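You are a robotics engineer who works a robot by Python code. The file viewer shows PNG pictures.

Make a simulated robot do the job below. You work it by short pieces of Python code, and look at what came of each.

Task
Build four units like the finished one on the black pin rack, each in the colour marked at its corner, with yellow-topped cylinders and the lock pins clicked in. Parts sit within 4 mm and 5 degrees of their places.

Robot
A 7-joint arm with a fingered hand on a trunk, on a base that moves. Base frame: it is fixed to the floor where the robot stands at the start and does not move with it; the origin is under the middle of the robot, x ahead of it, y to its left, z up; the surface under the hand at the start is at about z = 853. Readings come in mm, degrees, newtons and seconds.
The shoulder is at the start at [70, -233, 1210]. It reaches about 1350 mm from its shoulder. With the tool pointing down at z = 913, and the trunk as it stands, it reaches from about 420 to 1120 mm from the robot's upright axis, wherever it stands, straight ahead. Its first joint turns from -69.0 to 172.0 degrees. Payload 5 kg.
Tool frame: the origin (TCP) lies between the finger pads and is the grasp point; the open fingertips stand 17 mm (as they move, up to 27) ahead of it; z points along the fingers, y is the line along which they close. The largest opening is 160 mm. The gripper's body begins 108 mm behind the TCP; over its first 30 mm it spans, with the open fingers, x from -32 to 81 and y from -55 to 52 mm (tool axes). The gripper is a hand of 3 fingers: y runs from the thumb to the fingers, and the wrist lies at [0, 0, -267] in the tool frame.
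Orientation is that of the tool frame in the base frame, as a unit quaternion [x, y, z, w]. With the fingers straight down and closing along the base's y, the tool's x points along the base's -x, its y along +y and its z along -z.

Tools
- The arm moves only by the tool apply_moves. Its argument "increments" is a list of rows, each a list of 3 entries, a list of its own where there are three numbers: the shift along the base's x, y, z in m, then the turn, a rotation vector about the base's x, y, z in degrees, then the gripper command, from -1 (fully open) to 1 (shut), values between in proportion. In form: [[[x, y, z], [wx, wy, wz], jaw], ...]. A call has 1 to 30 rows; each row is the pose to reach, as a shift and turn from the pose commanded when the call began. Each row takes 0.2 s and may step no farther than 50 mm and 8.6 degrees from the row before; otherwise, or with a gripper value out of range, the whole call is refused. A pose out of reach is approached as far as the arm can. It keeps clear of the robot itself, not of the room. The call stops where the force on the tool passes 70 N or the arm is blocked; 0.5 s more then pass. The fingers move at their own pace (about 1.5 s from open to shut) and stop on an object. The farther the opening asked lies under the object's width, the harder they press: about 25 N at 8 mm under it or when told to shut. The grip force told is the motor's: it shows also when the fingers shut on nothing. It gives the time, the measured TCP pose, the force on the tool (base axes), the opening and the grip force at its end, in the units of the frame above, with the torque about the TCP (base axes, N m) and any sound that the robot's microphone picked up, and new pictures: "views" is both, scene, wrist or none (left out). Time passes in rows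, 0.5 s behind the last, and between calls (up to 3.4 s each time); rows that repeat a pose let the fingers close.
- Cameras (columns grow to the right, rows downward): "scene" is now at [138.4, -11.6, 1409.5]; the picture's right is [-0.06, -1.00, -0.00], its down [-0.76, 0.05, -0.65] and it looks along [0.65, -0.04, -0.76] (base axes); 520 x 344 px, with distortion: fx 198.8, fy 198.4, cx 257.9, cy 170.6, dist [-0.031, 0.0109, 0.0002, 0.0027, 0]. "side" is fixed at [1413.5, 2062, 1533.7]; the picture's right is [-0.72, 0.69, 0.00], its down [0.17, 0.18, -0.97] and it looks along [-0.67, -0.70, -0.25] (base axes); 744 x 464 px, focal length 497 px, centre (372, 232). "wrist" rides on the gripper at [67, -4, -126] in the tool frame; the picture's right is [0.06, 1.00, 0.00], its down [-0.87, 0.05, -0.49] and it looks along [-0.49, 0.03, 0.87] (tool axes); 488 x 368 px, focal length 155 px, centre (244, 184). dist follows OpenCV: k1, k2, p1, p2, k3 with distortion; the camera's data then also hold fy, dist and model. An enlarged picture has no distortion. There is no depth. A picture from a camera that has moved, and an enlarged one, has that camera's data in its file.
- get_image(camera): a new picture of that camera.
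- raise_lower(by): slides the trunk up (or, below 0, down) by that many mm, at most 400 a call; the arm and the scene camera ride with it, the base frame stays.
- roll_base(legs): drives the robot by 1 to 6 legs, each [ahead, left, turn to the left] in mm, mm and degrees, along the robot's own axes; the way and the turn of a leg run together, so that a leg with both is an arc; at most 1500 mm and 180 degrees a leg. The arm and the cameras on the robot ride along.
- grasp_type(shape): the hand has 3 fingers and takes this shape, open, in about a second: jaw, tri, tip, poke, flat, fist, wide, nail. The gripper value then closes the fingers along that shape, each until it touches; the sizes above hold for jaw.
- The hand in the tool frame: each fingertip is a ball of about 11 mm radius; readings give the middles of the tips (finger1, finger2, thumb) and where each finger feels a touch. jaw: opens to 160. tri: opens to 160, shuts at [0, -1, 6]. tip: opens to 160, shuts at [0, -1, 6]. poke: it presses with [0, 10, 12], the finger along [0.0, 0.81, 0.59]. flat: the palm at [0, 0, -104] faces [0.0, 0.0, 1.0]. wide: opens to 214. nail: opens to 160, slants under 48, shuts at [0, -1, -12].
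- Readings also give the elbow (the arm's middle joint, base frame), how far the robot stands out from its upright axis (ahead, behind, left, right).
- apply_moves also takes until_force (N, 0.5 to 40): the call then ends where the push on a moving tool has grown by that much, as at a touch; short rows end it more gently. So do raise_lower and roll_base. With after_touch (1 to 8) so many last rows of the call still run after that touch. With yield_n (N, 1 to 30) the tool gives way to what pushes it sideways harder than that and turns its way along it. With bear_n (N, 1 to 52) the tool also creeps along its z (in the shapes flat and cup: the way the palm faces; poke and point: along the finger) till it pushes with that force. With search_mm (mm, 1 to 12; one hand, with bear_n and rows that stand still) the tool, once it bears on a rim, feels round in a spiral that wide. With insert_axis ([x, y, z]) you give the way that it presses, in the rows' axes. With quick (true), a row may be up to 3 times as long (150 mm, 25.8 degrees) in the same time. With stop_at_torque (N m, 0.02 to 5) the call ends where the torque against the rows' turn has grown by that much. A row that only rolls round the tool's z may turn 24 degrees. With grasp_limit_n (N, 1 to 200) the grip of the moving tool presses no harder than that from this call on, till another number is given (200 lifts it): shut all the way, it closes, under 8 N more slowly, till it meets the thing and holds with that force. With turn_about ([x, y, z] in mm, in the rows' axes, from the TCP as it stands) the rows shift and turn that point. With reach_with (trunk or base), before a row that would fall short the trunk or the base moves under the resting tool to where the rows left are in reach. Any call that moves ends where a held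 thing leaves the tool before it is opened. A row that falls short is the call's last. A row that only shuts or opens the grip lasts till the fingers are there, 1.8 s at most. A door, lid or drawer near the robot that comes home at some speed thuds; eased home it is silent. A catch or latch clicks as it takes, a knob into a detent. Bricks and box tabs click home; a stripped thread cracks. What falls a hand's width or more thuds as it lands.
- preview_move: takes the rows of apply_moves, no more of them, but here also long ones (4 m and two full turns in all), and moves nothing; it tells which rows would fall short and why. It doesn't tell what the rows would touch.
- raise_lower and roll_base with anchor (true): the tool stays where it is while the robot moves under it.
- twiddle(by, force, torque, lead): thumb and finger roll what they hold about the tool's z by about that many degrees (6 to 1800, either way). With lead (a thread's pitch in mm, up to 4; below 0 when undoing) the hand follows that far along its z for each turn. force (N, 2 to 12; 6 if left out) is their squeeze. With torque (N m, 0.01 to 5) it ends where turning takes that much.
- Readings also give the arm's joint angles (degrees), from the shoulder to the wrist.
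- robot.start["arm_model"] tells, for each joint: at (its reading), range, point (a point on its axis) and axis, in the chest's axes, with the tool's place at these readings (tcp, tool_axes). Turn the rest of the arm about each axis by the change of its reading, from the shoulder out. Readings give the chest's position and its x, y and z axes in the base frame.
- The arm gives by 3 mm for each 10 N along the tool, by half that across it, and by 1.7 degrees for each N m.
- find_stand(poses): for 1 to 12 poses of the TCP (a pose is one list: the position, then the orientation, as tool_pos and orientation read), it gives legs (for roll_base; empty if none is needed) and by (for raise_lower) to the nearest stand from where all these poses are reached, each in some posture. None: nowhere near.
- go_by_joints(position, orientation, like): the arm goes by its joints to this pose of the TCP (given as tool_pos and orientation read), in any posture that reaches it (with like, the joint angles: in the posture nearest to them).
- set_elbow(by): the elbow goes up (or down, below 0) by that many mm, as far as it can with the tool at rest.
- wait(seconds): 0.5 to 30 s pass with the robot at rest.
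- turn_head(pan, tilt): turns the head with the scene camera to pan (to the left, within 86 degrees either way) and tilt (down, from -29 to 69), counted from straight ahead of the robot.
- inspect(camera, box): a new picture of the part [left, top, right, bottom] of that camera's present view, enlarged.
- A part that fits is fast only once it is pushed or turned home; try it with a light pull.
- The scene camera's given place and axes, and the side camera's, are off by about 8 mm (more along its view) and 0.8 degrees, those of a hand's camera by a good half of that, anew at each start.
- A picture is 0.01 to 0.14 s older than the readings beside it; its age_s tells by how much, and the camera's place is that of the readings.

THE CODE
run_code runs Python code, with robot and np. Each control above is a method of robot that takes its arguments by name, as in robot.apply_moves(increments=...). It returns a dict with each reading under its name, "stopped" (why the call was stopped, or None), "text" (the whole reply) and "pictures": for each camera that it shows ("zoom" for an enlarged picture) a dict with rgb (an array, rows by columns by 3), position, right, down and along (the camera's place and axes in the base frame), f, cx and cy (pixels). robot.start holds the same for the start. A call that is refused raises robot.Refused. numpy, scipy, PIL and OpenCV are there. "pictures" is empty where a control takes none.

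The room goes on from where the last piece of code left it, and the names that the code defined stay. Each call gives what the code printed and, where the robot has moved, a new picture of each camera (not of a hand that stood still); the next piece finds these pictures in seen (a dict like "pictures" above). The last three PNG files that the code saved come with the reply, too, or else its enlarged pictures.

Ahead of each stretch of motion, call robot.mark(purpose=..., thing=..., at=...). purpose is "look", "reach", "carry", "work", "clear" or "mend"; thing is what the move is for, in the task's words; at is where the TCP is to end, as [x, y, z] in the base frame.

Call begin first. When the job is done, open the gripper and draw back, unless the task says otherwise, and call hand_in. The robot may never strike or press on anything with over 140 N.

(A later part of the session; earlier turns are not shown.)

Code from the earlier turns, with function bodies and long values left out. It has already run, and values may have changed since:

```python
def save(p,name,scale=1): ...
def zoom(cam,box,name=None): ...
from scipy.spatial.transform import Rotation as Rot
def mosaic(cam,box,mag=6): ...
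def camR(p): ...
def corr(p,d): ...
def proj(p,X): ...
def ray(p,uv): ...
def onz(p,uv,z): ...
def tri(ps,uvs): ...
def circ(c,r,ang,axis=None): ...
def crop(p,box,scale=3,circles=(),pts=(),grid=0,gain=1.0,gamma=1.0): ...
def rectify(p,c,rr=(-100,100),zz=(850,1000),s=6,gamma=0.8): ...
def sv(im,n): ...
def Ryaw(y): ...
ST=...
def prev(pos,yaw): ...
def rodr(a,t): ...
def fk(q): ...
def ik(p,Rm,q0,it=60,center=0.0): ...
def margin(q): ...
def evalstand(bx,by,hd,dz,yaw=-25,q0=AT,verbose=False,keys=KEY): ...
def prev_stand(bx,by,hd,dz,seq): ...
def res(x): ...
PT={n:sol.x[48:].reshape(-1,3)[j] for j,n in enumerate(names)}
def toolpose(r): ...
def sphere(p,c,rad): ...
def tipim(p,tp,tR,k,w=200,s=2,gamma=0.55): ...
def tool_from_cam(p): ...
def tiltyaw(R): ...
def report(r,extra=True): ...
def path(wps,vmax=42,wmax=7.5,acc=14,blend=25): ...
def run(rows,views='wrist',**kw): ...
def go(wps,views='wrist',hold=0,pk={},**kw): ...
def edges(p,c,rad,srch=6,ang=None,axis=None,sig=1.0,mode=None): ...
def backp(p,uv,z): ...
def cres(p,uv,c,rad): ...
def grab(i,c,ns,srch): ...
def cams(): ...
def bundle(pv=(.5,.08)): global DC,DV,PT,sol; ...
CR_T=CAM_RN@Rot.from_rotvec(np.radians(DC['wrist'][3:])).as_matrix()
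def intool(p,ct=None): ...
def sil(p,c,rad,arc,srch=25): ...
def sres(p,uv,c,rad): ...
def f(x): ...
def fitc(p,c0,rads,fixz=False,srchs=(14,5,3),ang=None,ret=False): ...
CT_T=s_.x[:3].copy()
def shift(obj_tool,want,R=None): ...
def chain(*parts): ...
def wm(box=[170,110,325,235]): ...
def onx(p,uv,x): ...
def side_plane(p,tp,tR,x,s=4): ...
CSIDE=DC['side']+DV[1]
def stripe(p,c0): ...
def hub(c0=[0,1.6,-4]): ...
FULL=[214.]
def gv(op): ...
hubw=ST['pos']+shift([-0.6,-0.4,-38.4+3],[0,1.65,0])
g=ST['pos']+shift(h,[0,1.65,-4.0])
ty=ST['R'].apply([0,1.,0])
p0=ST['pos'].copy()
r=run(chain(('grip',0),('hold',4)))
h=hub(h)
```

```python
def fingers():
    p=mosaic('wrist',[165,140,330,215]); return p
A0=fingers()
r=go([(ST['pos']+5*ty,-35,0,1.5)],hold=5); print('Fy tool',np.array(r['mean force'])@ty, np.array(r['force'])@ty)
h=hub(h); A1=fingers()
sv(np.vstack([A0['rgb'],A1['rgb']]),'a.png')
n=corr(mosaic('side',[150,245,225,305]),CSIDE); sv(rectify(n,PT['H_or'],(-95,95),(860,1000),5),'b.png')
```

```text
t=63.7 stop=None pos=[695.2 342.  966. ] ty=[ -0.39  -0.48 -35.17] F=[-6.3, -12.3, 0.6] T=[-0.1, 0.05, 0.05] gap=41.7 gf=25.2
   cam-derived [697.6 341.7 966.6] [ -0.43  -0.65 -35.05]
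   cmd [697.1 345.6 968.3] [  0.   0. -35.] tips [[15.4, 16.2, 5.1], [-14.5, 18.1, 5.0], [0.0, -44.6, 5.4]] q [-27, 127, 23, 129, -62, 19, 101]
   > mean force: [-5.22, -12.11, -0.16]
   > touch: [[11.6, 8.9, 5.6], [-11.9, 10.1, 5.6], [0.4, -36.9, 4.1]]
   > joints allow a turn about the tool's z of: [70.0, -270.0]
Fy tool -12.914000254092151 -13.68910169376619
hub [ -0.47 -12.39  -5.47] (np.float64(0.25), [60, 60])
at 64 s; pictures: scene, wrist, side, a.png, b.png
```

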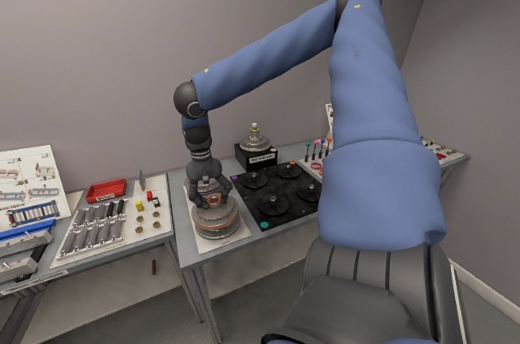

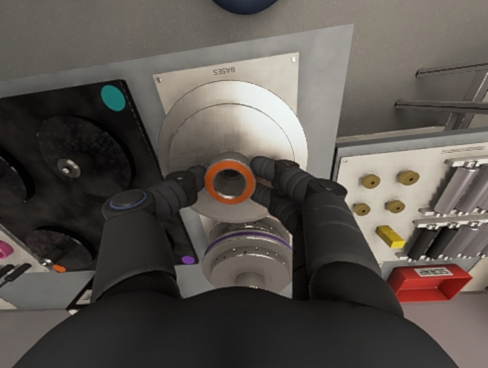

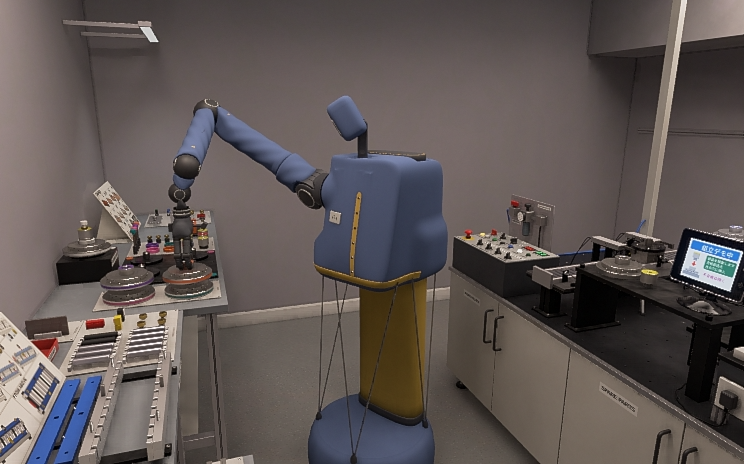

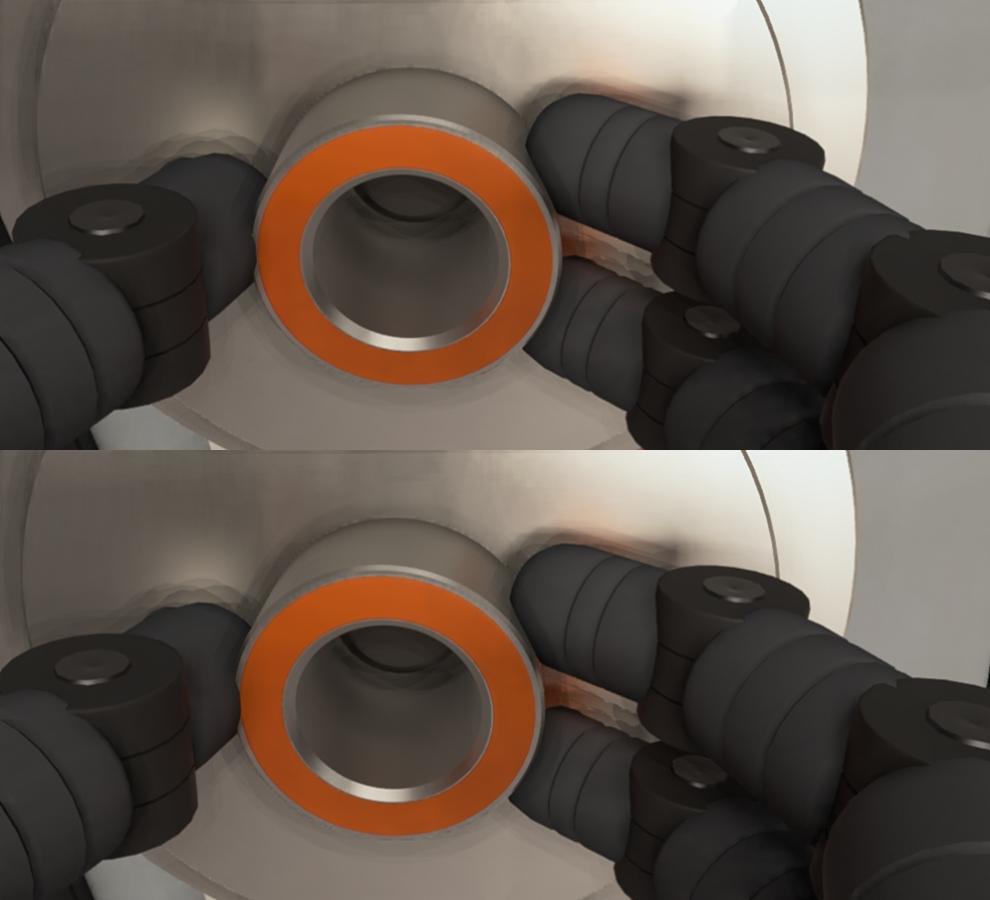

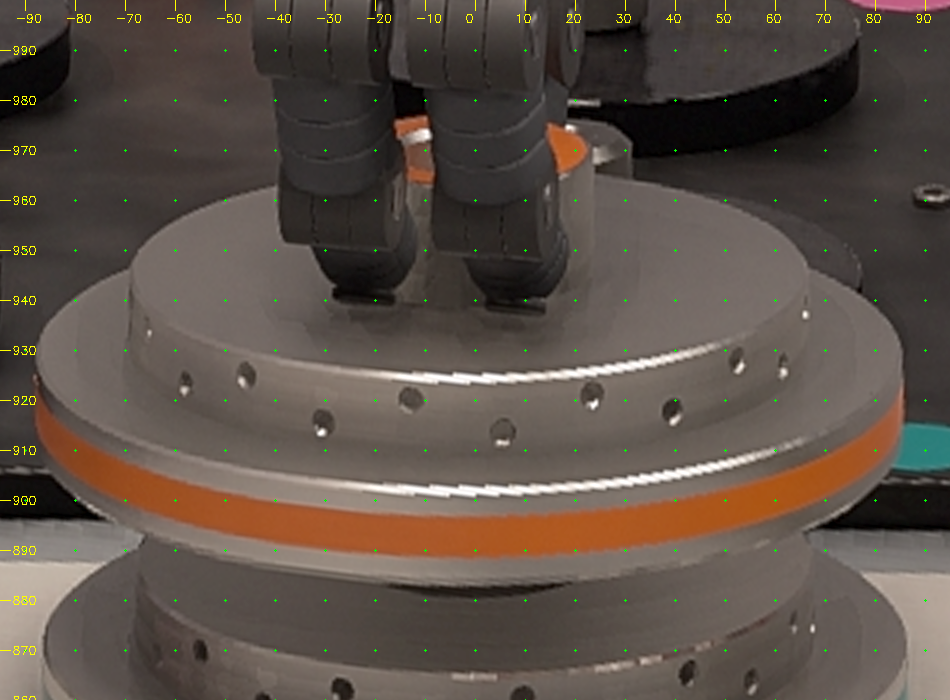

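```python
r=go([(ST['pos']-4.0*ty,-35,0,1.5)],hold=4); print('Fy tool',np.array(r['mean force'])@ty, np.array(r['force'])@ty)
h=hub(h); A2=fingers()
sv(np.vstack([A0['rgb'],A2['rgb']]),'a.png')
```

```text
t=65.3 stop=None pos=[694.9 340.7 966.2] ty=[ -0.32  -0.26 -35.17] F=[-2.6, -1.3, 0.3] T=[0.03, 0.0, -0.02] gap=41.0 gf=25.6
   cam-derived [698.  341.5 965.9] [ -0.24  -0.3  -35.05]
   cmd [694.8 342.3 968.3] [  0.   0. -35.] tips [[15.5, 16.7, 6.4], [-14.6, 18.3, 5.6], [0.6, -44.2, 5.4]] q [-27, 127, 23, 129, -62, 19, 101]
   > mean force: [-1.37, -3.94, -0.03]
   > touch: [[11.6, 10.1, 5.2], [-11.9, 11.1, 6.1], [0.1, -36.6, 3.8]]
   > joints allow a turn about the tool's z of: [70.0, -270.0]
Fy tool -4.013258772299562 -2.556196392088409
hub [ -0.23 -11.42  -5.41] (np.float64(0.25), [60, 60])
at 65 s; pictures: scene, wrist, side, a.png
```

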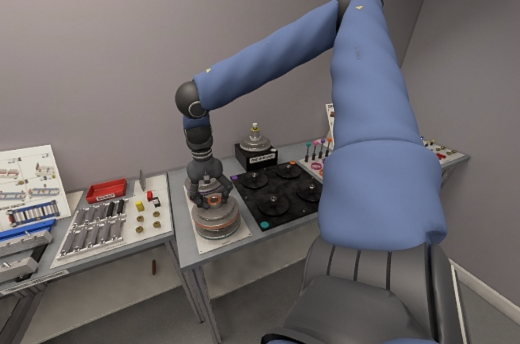

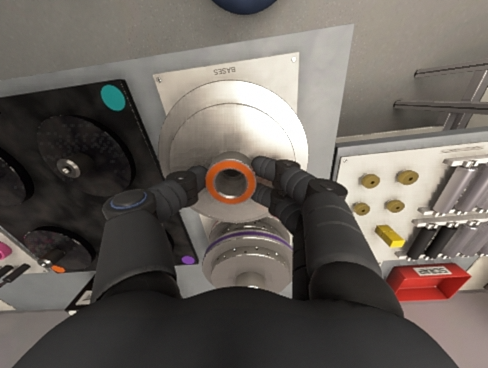

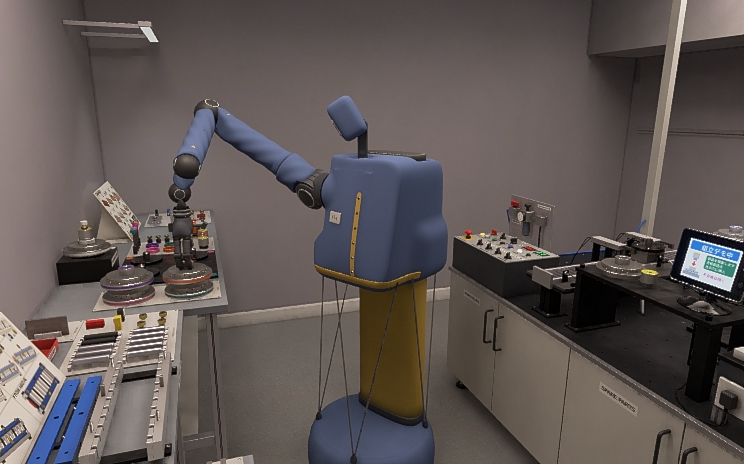

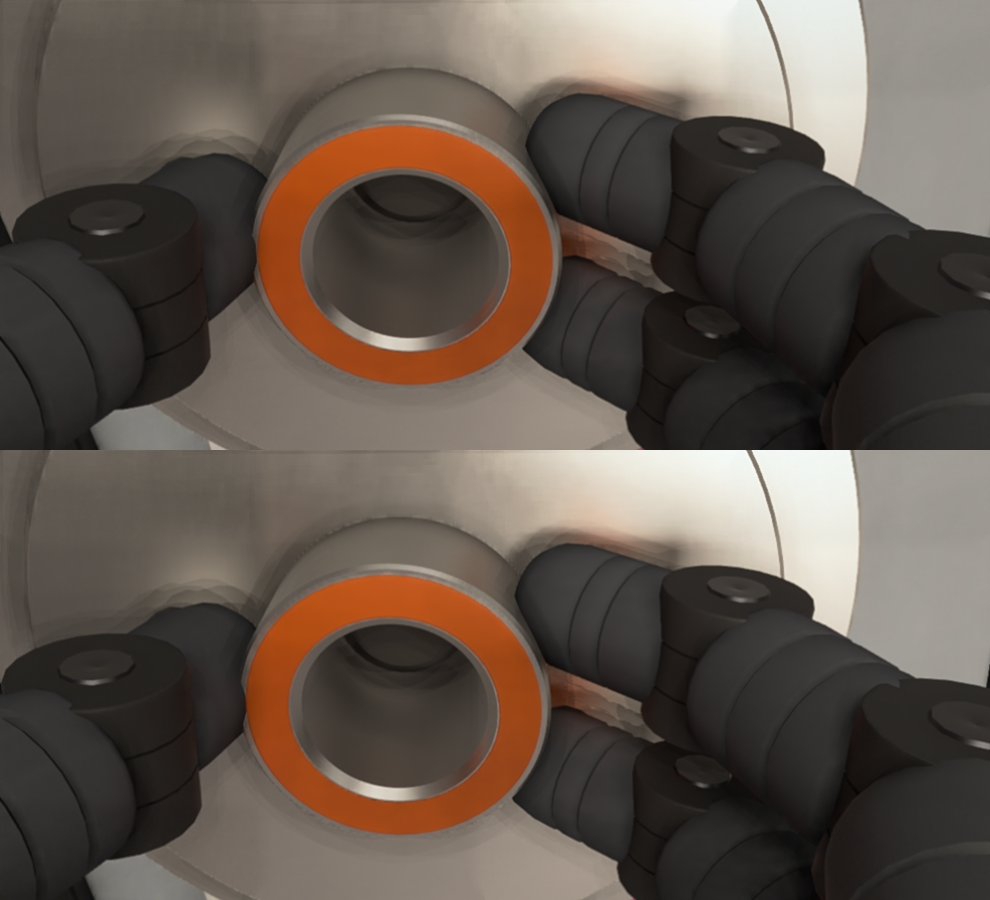

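```python
r=go([(ST['pos']-1.0*ty+[0,0,6],-35,0,2)],hold=3); print('Fy tool',np.array(r['mean force'])@ty)
h=hub(h)
r=go([(ST['pos']+[0,0,3],-35,0,1.5)],hold=3); print('Fy tool',np.array(r['mean force'])@ty)
h=hub(h)
n=corr(mosaic('side',[150,245,225,305]),CSIDE); print(stripe(n,PT['H_or'])); sv(rectify(n,PT['H_or'],(-95,95),(860,1000),5),'b.png')
```

```text
t=66.9 stop=None pos=[695.6 340.  968.2] ty=[ -0.11   0.03 -35.17] F=[-0.7, -0.7, -14.5] T=[0.18, -0.14, -0.02] gap=39.5 gf=24.6
   cam-derived [697.4 339.4 967.6] [ -0.11  -0.05 -35.  ]
   cmd [694.2 341.5 974.3] [  0.   0. -35.] tips [[14.7, 17.8, 6.2], [-15.2, 18.6, 5.5], [-0.3, -43.7, 5.4]] q [-26, 126, 23, 130, -63, 19, 101]
   > mean force: [-0.76, -1.56, -14.86]
   > touch: [[12.0, 11.0, 6.1], [-11.6, 10.9, 6.3], [0.0, -35.3, 4.8]]
   > joints allow a turn about the tool's z of: [70.0, -270.0]
Fy tool -1.7137952807176224
hub [ -0.22 -10.06  -4.05] (np.float64(0.26), [60, 60])
t=68.0 stop=None pos=[694.5 340.1 970.3] ty=[ -0.11   0.03 -35.17] F=[-1.4, 0.2, -18.3] T=[0.18, -0.08, 0.01] gap=39.2 gf=25.1
   cam-derived [697.6 339.8 970.8] [ -0.14  -0.08 -35.03]
   cmd [694.2 341.5 977.3] [  0.   0. -35.] tips [[14.7, 17.8, 6.2], [-15.2, 18.6, 5.5], [-0.3, -43.7, 5.4]] q [-26, 126, 23, 129, -63, 19, 101]
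   > mean force: [-0.63, -0.11, -17.5]
   > touch: [[12.4, 10.2, 6.7], [-12.6, 12.5, 5.6], [0.4, -34.6, 5.3]]
   > joints allow a turn about the tool's z of: [70.0, -270.0]
Fy tool -0.4514598797729481
hub [-0.65 -9.94 -2.58] (np.float64(0.5), [60, 60])
[1.04, 1.44]
at 68 s; pictures: scene, wrist, side, b.png
```

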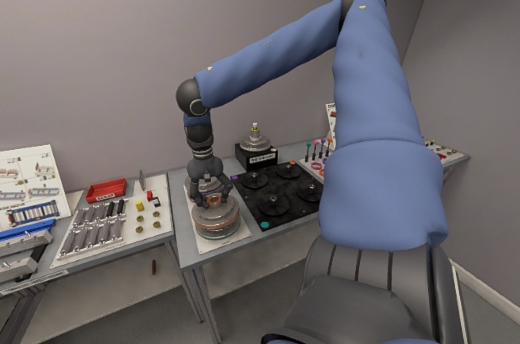

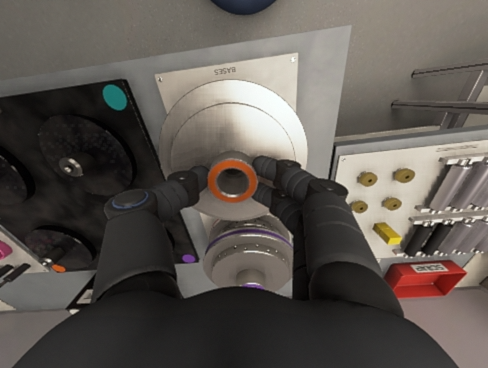

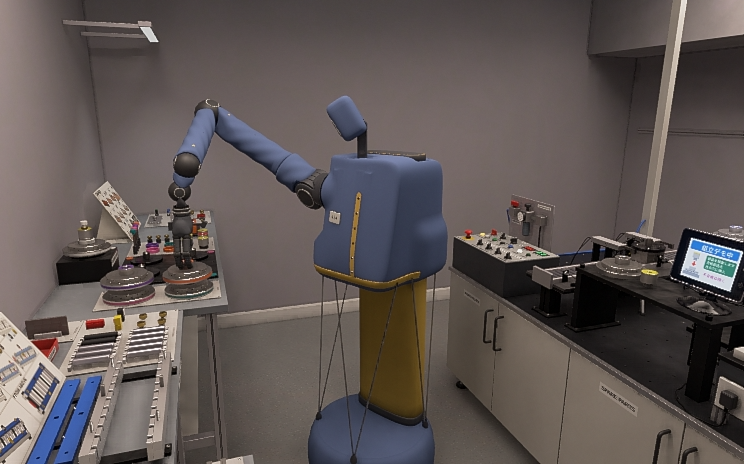

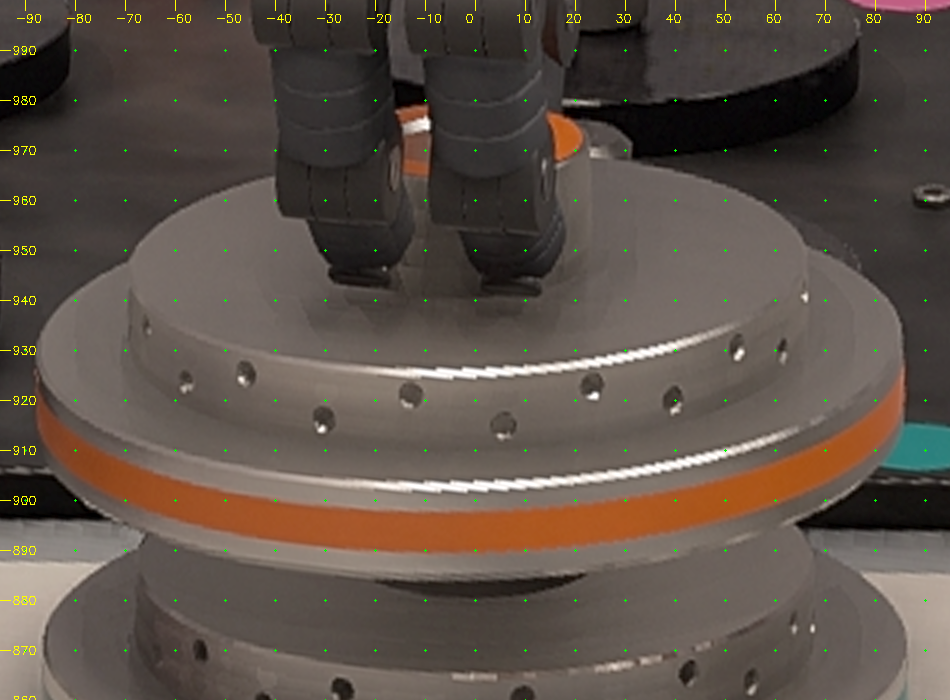

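```python
r=run([[[0,0,0],[0,0,0],1.0]]*6,grasp_limit_n=40)
h=hub(h)
```

```text
t=69.3 stop=None pos=[694.4 340.1 970.2] ty=[ -0.11   0.03 -35.17] F=[-1.5, -1.2, -17.1] T=[0.14, -0.09, 0.0] gap=39.2 gf=24.9
   cam-derived [697.6 339.9 970.8] [ -0.14  -0.08 -35.03]
   cmd [694.2 341.5 977.3] [  0.   0. -35.] tips [[14.7, 17.8, 6.2], [-15.2, 18.6, 5.5], [-0.3, -43.7, 5.4]] q [-26, 126, 23, 129, -63, 19, 101]
   > mean force: [-0.42, -0.14, -17.48]
   > touch: [[11.7, 10.3, 5.3], [-11.9, 11.7, 6.2], [0.1, -33.7, 4.7]]
   > joints allow a turn about the tool's z of: [70.0, -270.0]
hub [-0.63 -9.94 -2.58] (np.float64(0.5), [60, 60])
at 69 s; pictures: scene, wrist, side, 354_zoom.png
```

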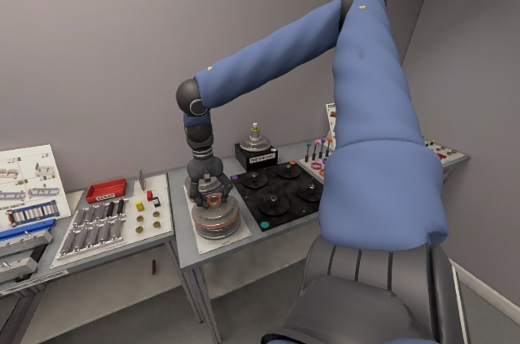

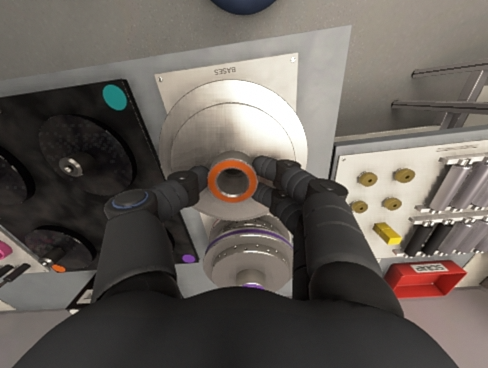

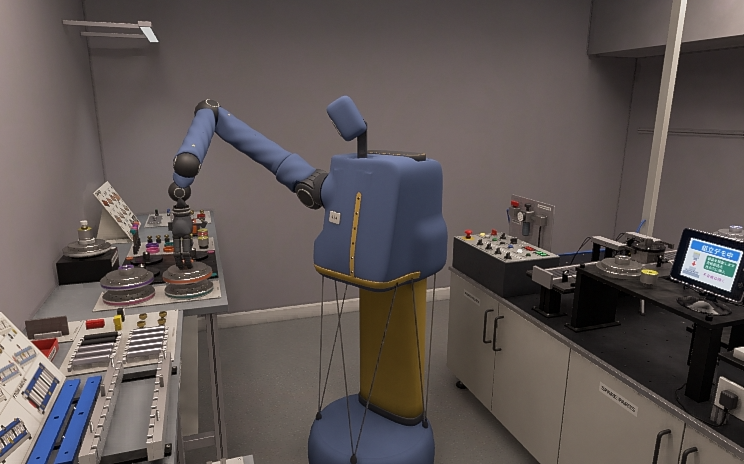

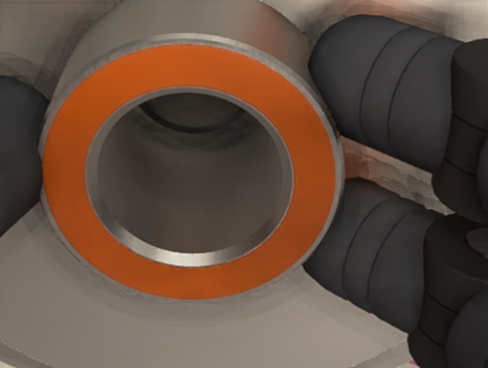

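```python
r=run(chain([(ST['pos']+[0,0,-7.5],-35,0,3)],('grip',62)),grasp_limit_n=200)
h=hub([0,-10,-3])
g=ST['pos']+shift(h,[0,0.5,-4.3])
r=run(chain([(g,-35,62,4)],('grip',50),('hold',1)))
h=hub([0,0.5,-4.3])
r=go([(ST['pos']+9*ty,-35,50,2)],hold=2); print('Fy tool',np.array(r['mean force'])@ty)
h=hub([0,-5,-4.3])
```

```text
t=72.0 stop=None pos=[693.6 339.5 968.9] ty=[  0.01  -0.36 -35.02] F=[-3.1, -1.9, -0.7] T=[0.05, 0.01, 0.02] gap=62.9 gf=0.1
   cam-derived [696.7 341.6 968.4] [ -0.12  -0.29 -34.96]
   cmd [694.2 341.5 969.8] [  0.   0. -35.] tips [[14.3, 41.8, 6.5], [-15.1, 41.3, 5.3], [-0.2, -44.1, 4.7]] q [-26, 126, 23, 129, -63, 19, 101]
   > touch: [-, -, [0.1, -33.5, 5.0]]
   > joints allow a turn about the tool's z of: [70.0, -270.0]
hub [-0.34 -9.86 -3.45] (np.float64(0.25), [60, 60])
t=73.9 stop=None pos=[690.5 331.3 968.9] ty=[  0.01  -0.36 -35.02] F=[0.1, 0.5, -0.5] T=[0.0, 0.01, 0.01] gap=50.1 gf=0.2
   cam-derived [691.  331.  969.2] [ -0.16  -0.33 -35.02]
   cmd [688.6 332.8 968.9] [  0.   0. -35.] tips [[15.4, 34.7, 5.8], [-15.3, 34.4, 5.7], [0.0, -37.1, 5.4]] q [-25, 126, 22, 130, -63, 19, 100]
   > mean force: [0.06, -0.05, -0.24]
   > joints allow a turn about the tool's z of: [70.0, -270.0]
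hub [ 0.52 -0.34 -3.32] (np.float64(0.25), [60, 60])
t=75.7 stop=None pos=[692.4 337.1 967.7] ty=[ -0.36  -0.37 -35.17] F=[-4.4, -7.6, 1.6] T=[-0.08, 0.06, 0.01] gap=51.8 gf=0.1
   cam-derived [696.5 335.9 968.6] [ -0.27  -0.49 -35.09]
   cmd [693.7 340.2 968.9] [  0.   0. -35.] tips [[15.4, 34.7, 5.8], [-14.9, 36.1, 6.6], [0.0, -40.2, 5.2]] q [-26, 126, 22, 129, -63, 19, 100]
   > mean force: [-3.82, -5.77, 1.88]
   > touch: [-, -, [0.0, -30.7, 4.9]]
   > joints allow a turn about the tool's z of: [70.0, -270.0]
Fy tool -6.917569282408479
hub [ 0.56 -6.56 -3.6 ] (np.float64(0.25), [60, 60])
at 76 s; pictures: scene, wrist, side, 357_zoom.png, 359_zoom.png, 361_zoom.png
```

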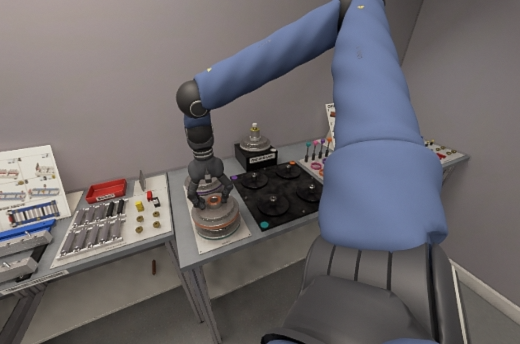

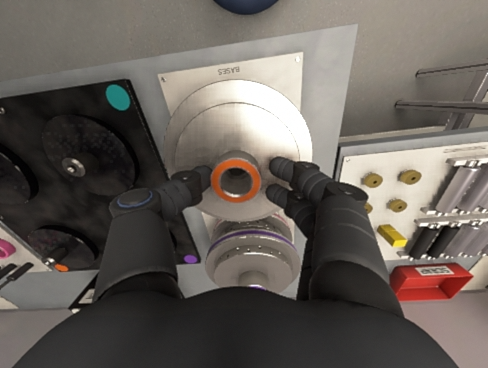

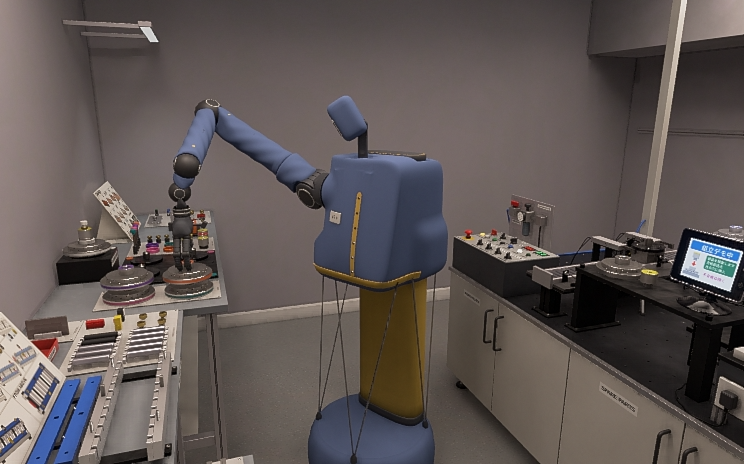

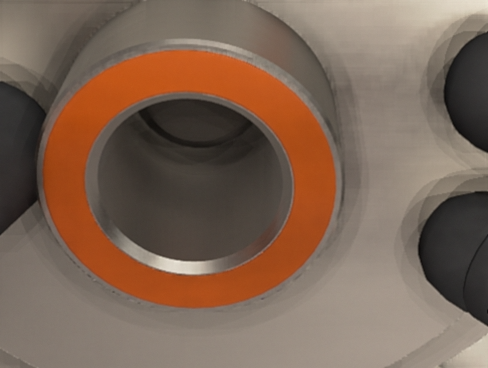

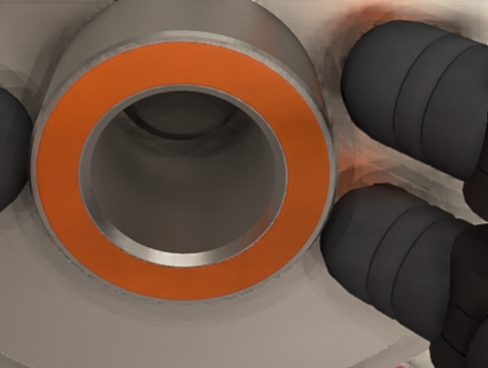

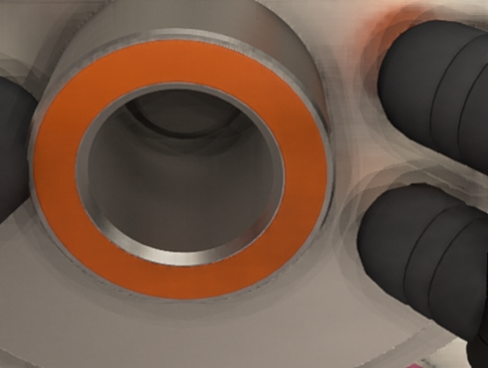

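```python
r=go([(ST['pos']+10*ty+[0,0,-2],-35,50,2)],hold=3); print('Fy tool',np.array(r['mean force'])@ty,np.array(r['force'])@ty)
h=hub([0,-11,-4.3])
n=corr(mosaic('side',[150,245,225,305]),CSIDE); sv(rectify(n,PT['H_or'],(-95,95),(860,1000),4),'b.png')
```

```text
t=78.0 stop=None pos=[698.8 344.3 968.7] ty=[ -0.64  -0.88 -35.06] F=[-9.3, -13.3, 7.6] T=[-0.24, 0.2, 0.0] gap=62.3 gf=0.1
   cam-derived [700.5 344.5 968.4] [ -0.46  -0.9  -34.96]
   cmd [699.5 348.4 966.9] [  0.   0. -35.] tips [[14.4, 35.7, 5.9], [-14.7, 35.0, 6.4], [-0.2, -49.3, 6.2]] q [-28, 128, 23, 129, -62, 19, 101]
   > mean force: [-11.29, -16.45, 6.8]
   > touch: [-, [-13.4, 35.5, 19.1], [0.1, -40.0, 6.2]]
   > joints allow a turn about the tool's z of: [70.0, -270.0]
Fy tool -19.950729094957225 -16.228983047108322
hub [  0.31 -15.96  -3.97] (np.float64(0.47), [60, 60])
at 78 s; pictures: scene, wrist, side, b.png
```

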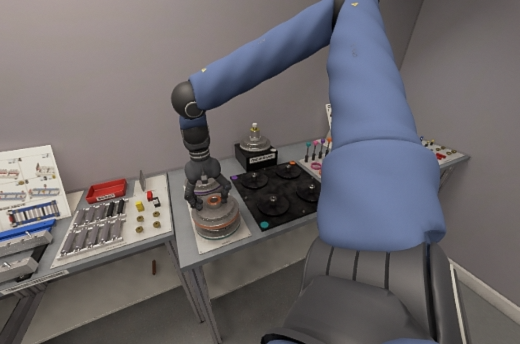

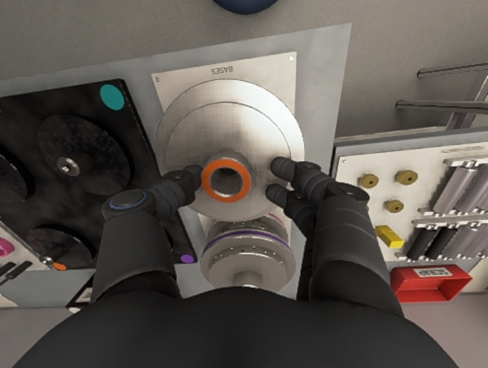

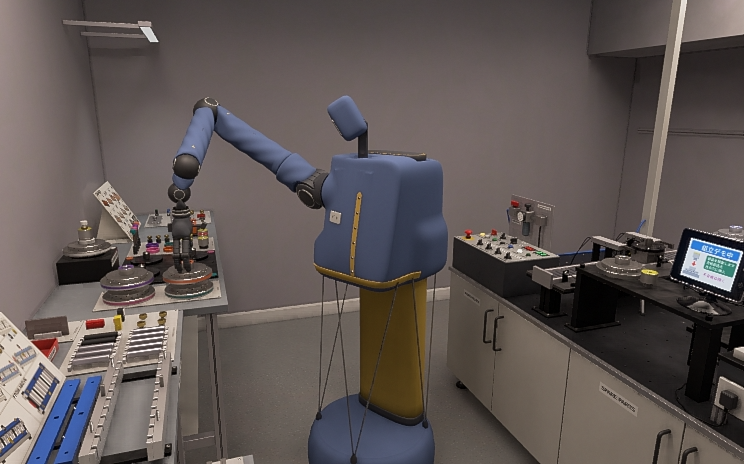

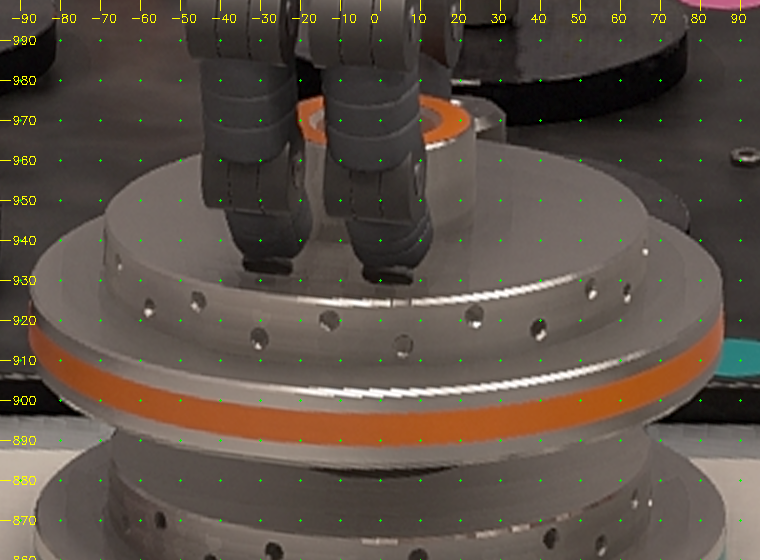

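```python
hubw=ST['pos']+shift([0.3,-16-4,-4-2],[0,1.65,0]); print(hubw)
robot.mark(purpose='mend',thing='orange base',at=(hubw+[0,0,30]).tolist())
r=run(chain([(hubw+[0,0,-2],-35,70,6),(hubw+[0,0,30],-35,70,12)]))
r=robot.grasp_type(shape='fist'); ST['g']=-1.; report(r)
a=mosaic('scene',[165,140,250,225]); save(a,'a.png',2)
b=mosaic('wrist',[150,120,350,290]); save(b,'b.png')
```

```text
[686.80542894 330.81843275 972.91313938]
t=79.8 stop=None pos=[ 688.1  328.8 1001.7] ty=[ -0.1   -0.33 -35.02] F=[-0.1, -0.3, 0.1] T=[0.02, -0.03, 0.03] gap=69.3 gf=0.1
   cam-derived [ 689.8  328.7 1002.4] [ -0.09  -0.26 -34.99]
   cmd [ 686.8  330.8 1002.9] [  0.   0. -35.] tips [[14.6, 44.6, 6.1], [-15.4, 45.7, 6.5], [0.7, -46.3, 4.7]] q [-22, 126, 22, 129, -65, 22, 99]
   > joints allow a turn about the tool's z of: [70.0, -270.0]
t=81.4 stop=None pos=[ 688.   328.7 1001.5] ty=[ -0.07  -0.22 -35.02] F=[0.3, -0.6, -0.5] T=[0.02, 0.01, -0.01] gap=0.0 gf=0.1
   cmd [ 686.8  330.8 1002.9] [  0.   0. -35.] tips [[15.7, -37.2, -23.1], [-14.3, -32.5, -13.0], [0.1, 4.3, -6.1]] q [-22, 126, 22, 129, -65, 22, 99]
at 81 s; pictures: scene, wrist, side, a.png, b.png
```

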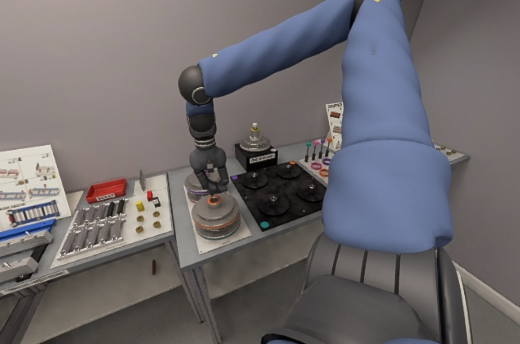

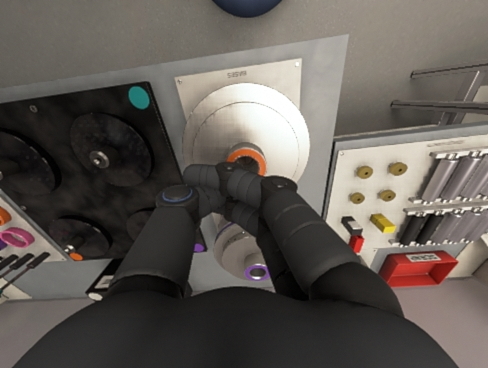

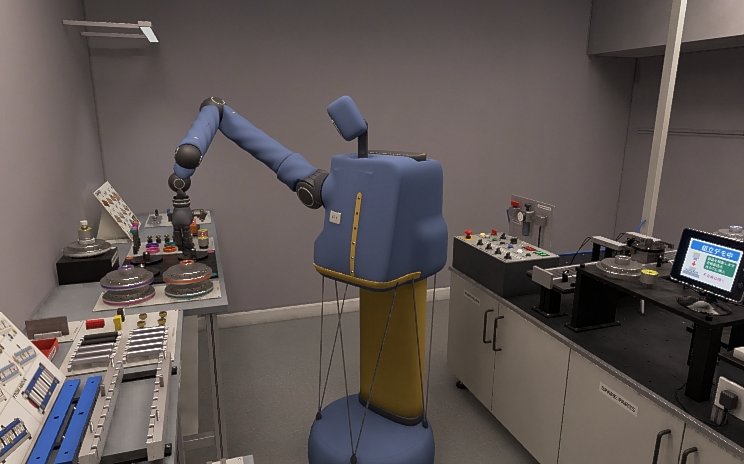

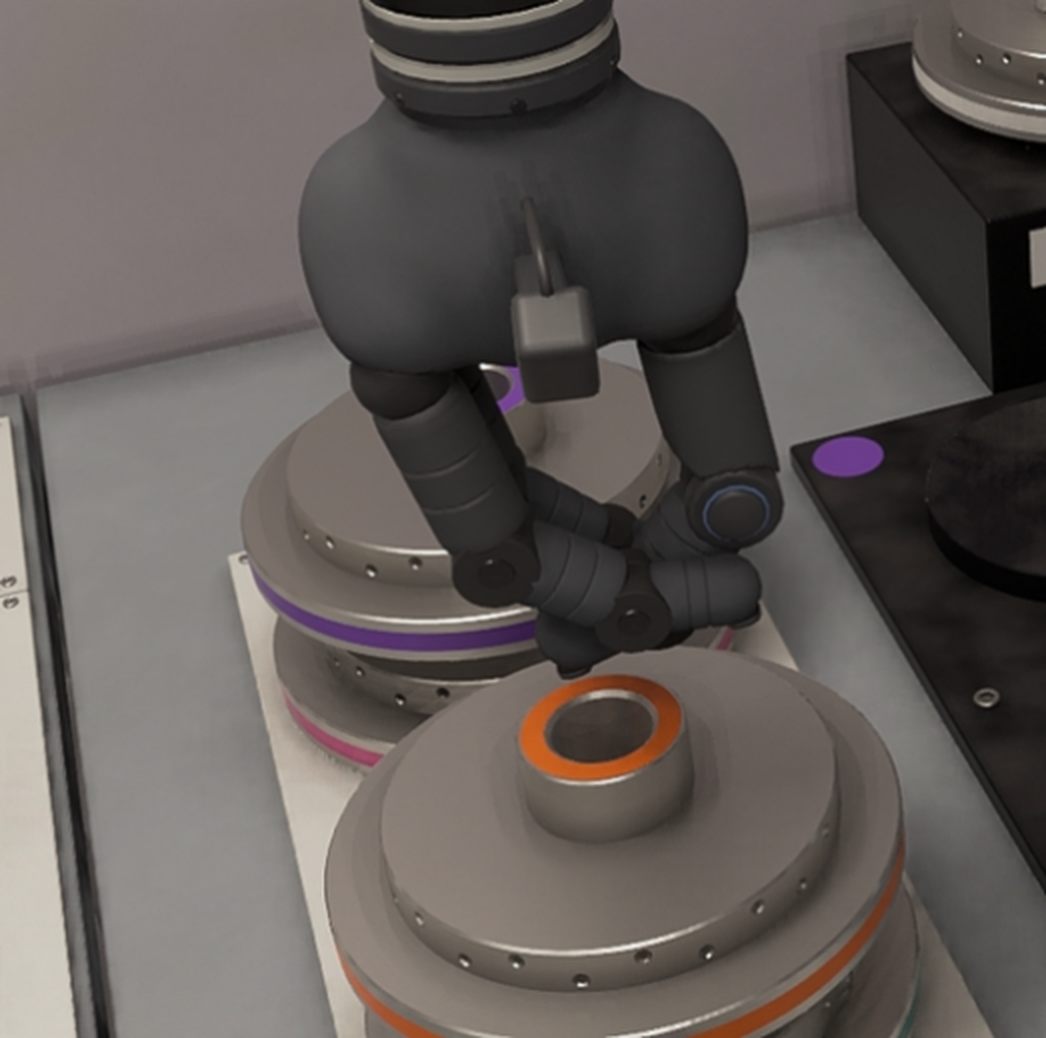

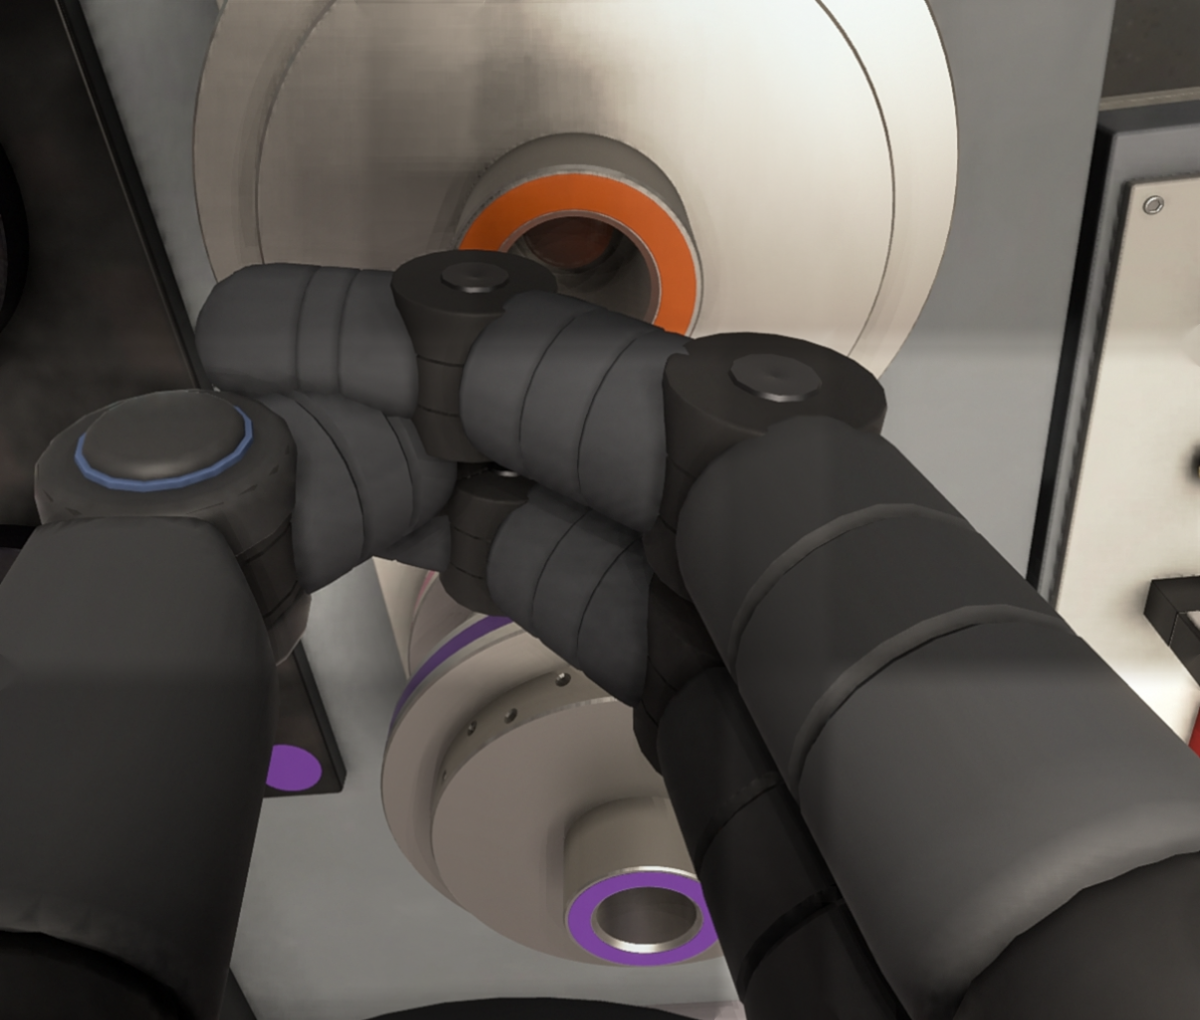

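```python
ROLL=[0.]
def Rr(yaw,roll): return Ryaw(yaw)*Rot.from_euler('x',roll,degrees=True)
def intool(p,ct=None):
    "camera in the tool frame, levelled by the commanded roll"
    M=Rot.from_euler('x',ROLL[0],degrees=True).as_matrix()
    q=dict(p); q['position']=M@np.array(CT_T if ct is None else ct); q['right'],q['down'],q['along']=(M@CR_T).T; return q
def shift(obj_tool,want,R=None):
    R=ST['R']*Rot.from_euler('x',-ROLL[0],degrees=True) if R is None else R
    return R.apply(np.array(obj_tool)-np.array(want))
r=robot.grasp_type(shape='tri'); ST['g']=-1.
ROLL[0]=-1.5; RB=Rr(-35,ROLL[0])
robot.mark(purpose='reach',thing='orange base',at=(hubw-[0,0,5]).tolist())
r=run(chain([(hubw+[0,0,22],RB,60,3)],('grip',60),[(hubw+[0,0,2],RB,60,8)],('hold',1)))
h=hub([0,1.6,2])
g=ST['pos']+shift(h,[0,1.65,-5.2])
r=run(chain([(g,RB,60,4)],('hold',2)))
h=hub([0,1.6,-5])
```

```text
t=84.6 stop=None pos=[686.  328.6 973.8] ty=[  0.38   1.2  -35.16] F=[-0.1, -0.3, 0.4] T=[0.01, 0.01, 0.01] gap=0.0 gf=0.0
   cam-derived [688.8 330.3 973.8] [  0.47   1.15 -34.97]
   cmd [686.8 330.8 974.9] [  0.86   1.23 -35.  ] tips [[15.0, -24.8, -22.0], [-14.5, -21.4, -19.5], [-0.1, 8.7, -6.8]] q [-23, 124, 21, 130, -63, 19, 99]
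   > joints allow a turn about the tool's z of: [70.0, -270.0]
hub [0.39 3.18 1.78] (np.float64(0.05), [18, 0])
t=86.7 stop=None pos=[688.2 329.8 969.5] ty=[  0.42   1.31 -35.16] F=[-3.0, -4.6, 3.7] T=[0.07, -0.04, -0.03] gap=0.0 gf=0.0
   cam-derived [689.2 329.8 967.7] [  0.52   1.28 -35.09]
   cmd [687.4 332.3 967.9] [  0.86   1.23 -35.  ] tips [[15.0, -24.8, -22.0], [-14.5, -21.4, -19.5], [-0.1, 8.7, -6.8]] q [-24, 124, 21, 130, -63, 18, 99]
   > mean force: [-2.26, -3.77, 4.17]
   > joints allow a turn about the tool's z of: [70.0, -270.0]
hub [ 0.18  1.73 -4.48] (np.float64(0.07), [15, 0])
at 87 s; pictures: scene, wrist, side, 383_zoom.png, 385_zoom.png
```

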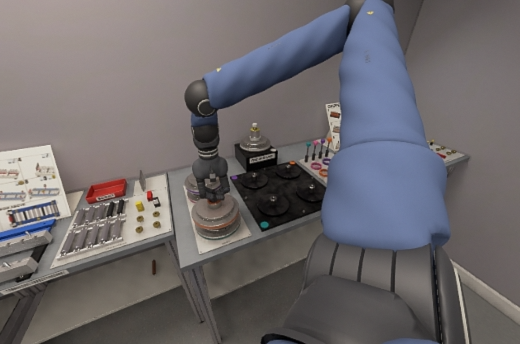

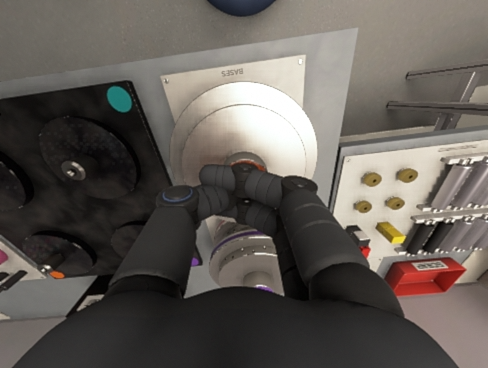

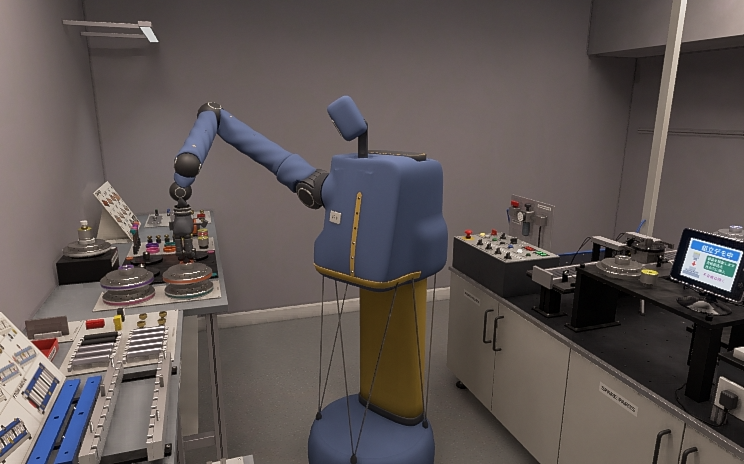

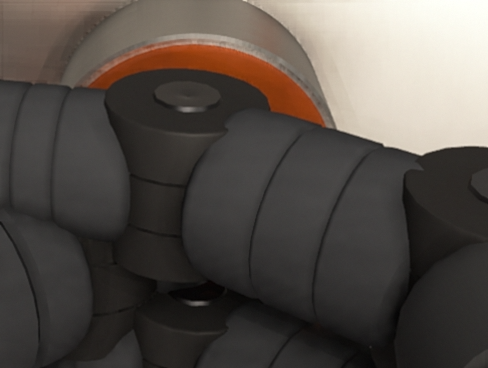

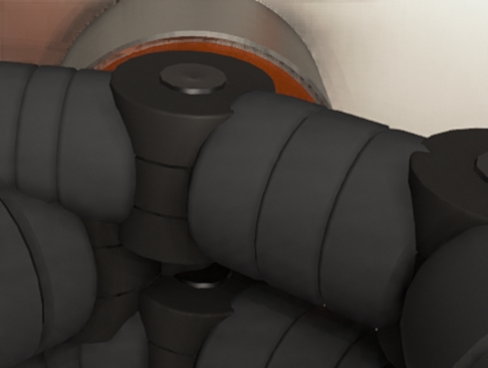

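```python
robot.mark(purpose='mend',thing='own fingers',at=(hubw+[0,0,40]).tolist())
r=run(chain([(hubw+[0,0,40],RB,160,14)],('hold',2)))
print(r['shape'])
a=mosaic('scene',[170,150,245,215]); save(a,'a.png',2.5)
b=mosaic('wrist',[150,120,350,290]); save(b,'b.png')
c=mosaic('side',[160,200,205,260]); save(c,'c.png',2)
```

```text
t=89.7 stop=None pos=[ 687.4  330.7 1013.2] ty=[  0.38   1.2  -35.16] F=[-1.1, -0.5, 0.6] T=[0.0, 0.0, 0.0] gap=0.0 gf=0.1
   cam-derived [ 689.8  330.2 1011.7] [  0.48   1.25 -34.96]
   cmd [ 686.8  330.8 1012.9] [  0.86   1.23 -35.  ] tips [[14.3, -24.3, -16.7], [-14.1, -19.7, -15.0], [0.0, 7.4, -2.4]] q [-20, 125, 22, 129, -66, 23, 98]
   > mean force: [0.12, -0.23, 0.24]
   > joints allow a turn about the tool's z of: [70.0, -270.0]
tri
at 96 s; pictures: scene, wrist, side, a.png, b.png, c.png
```

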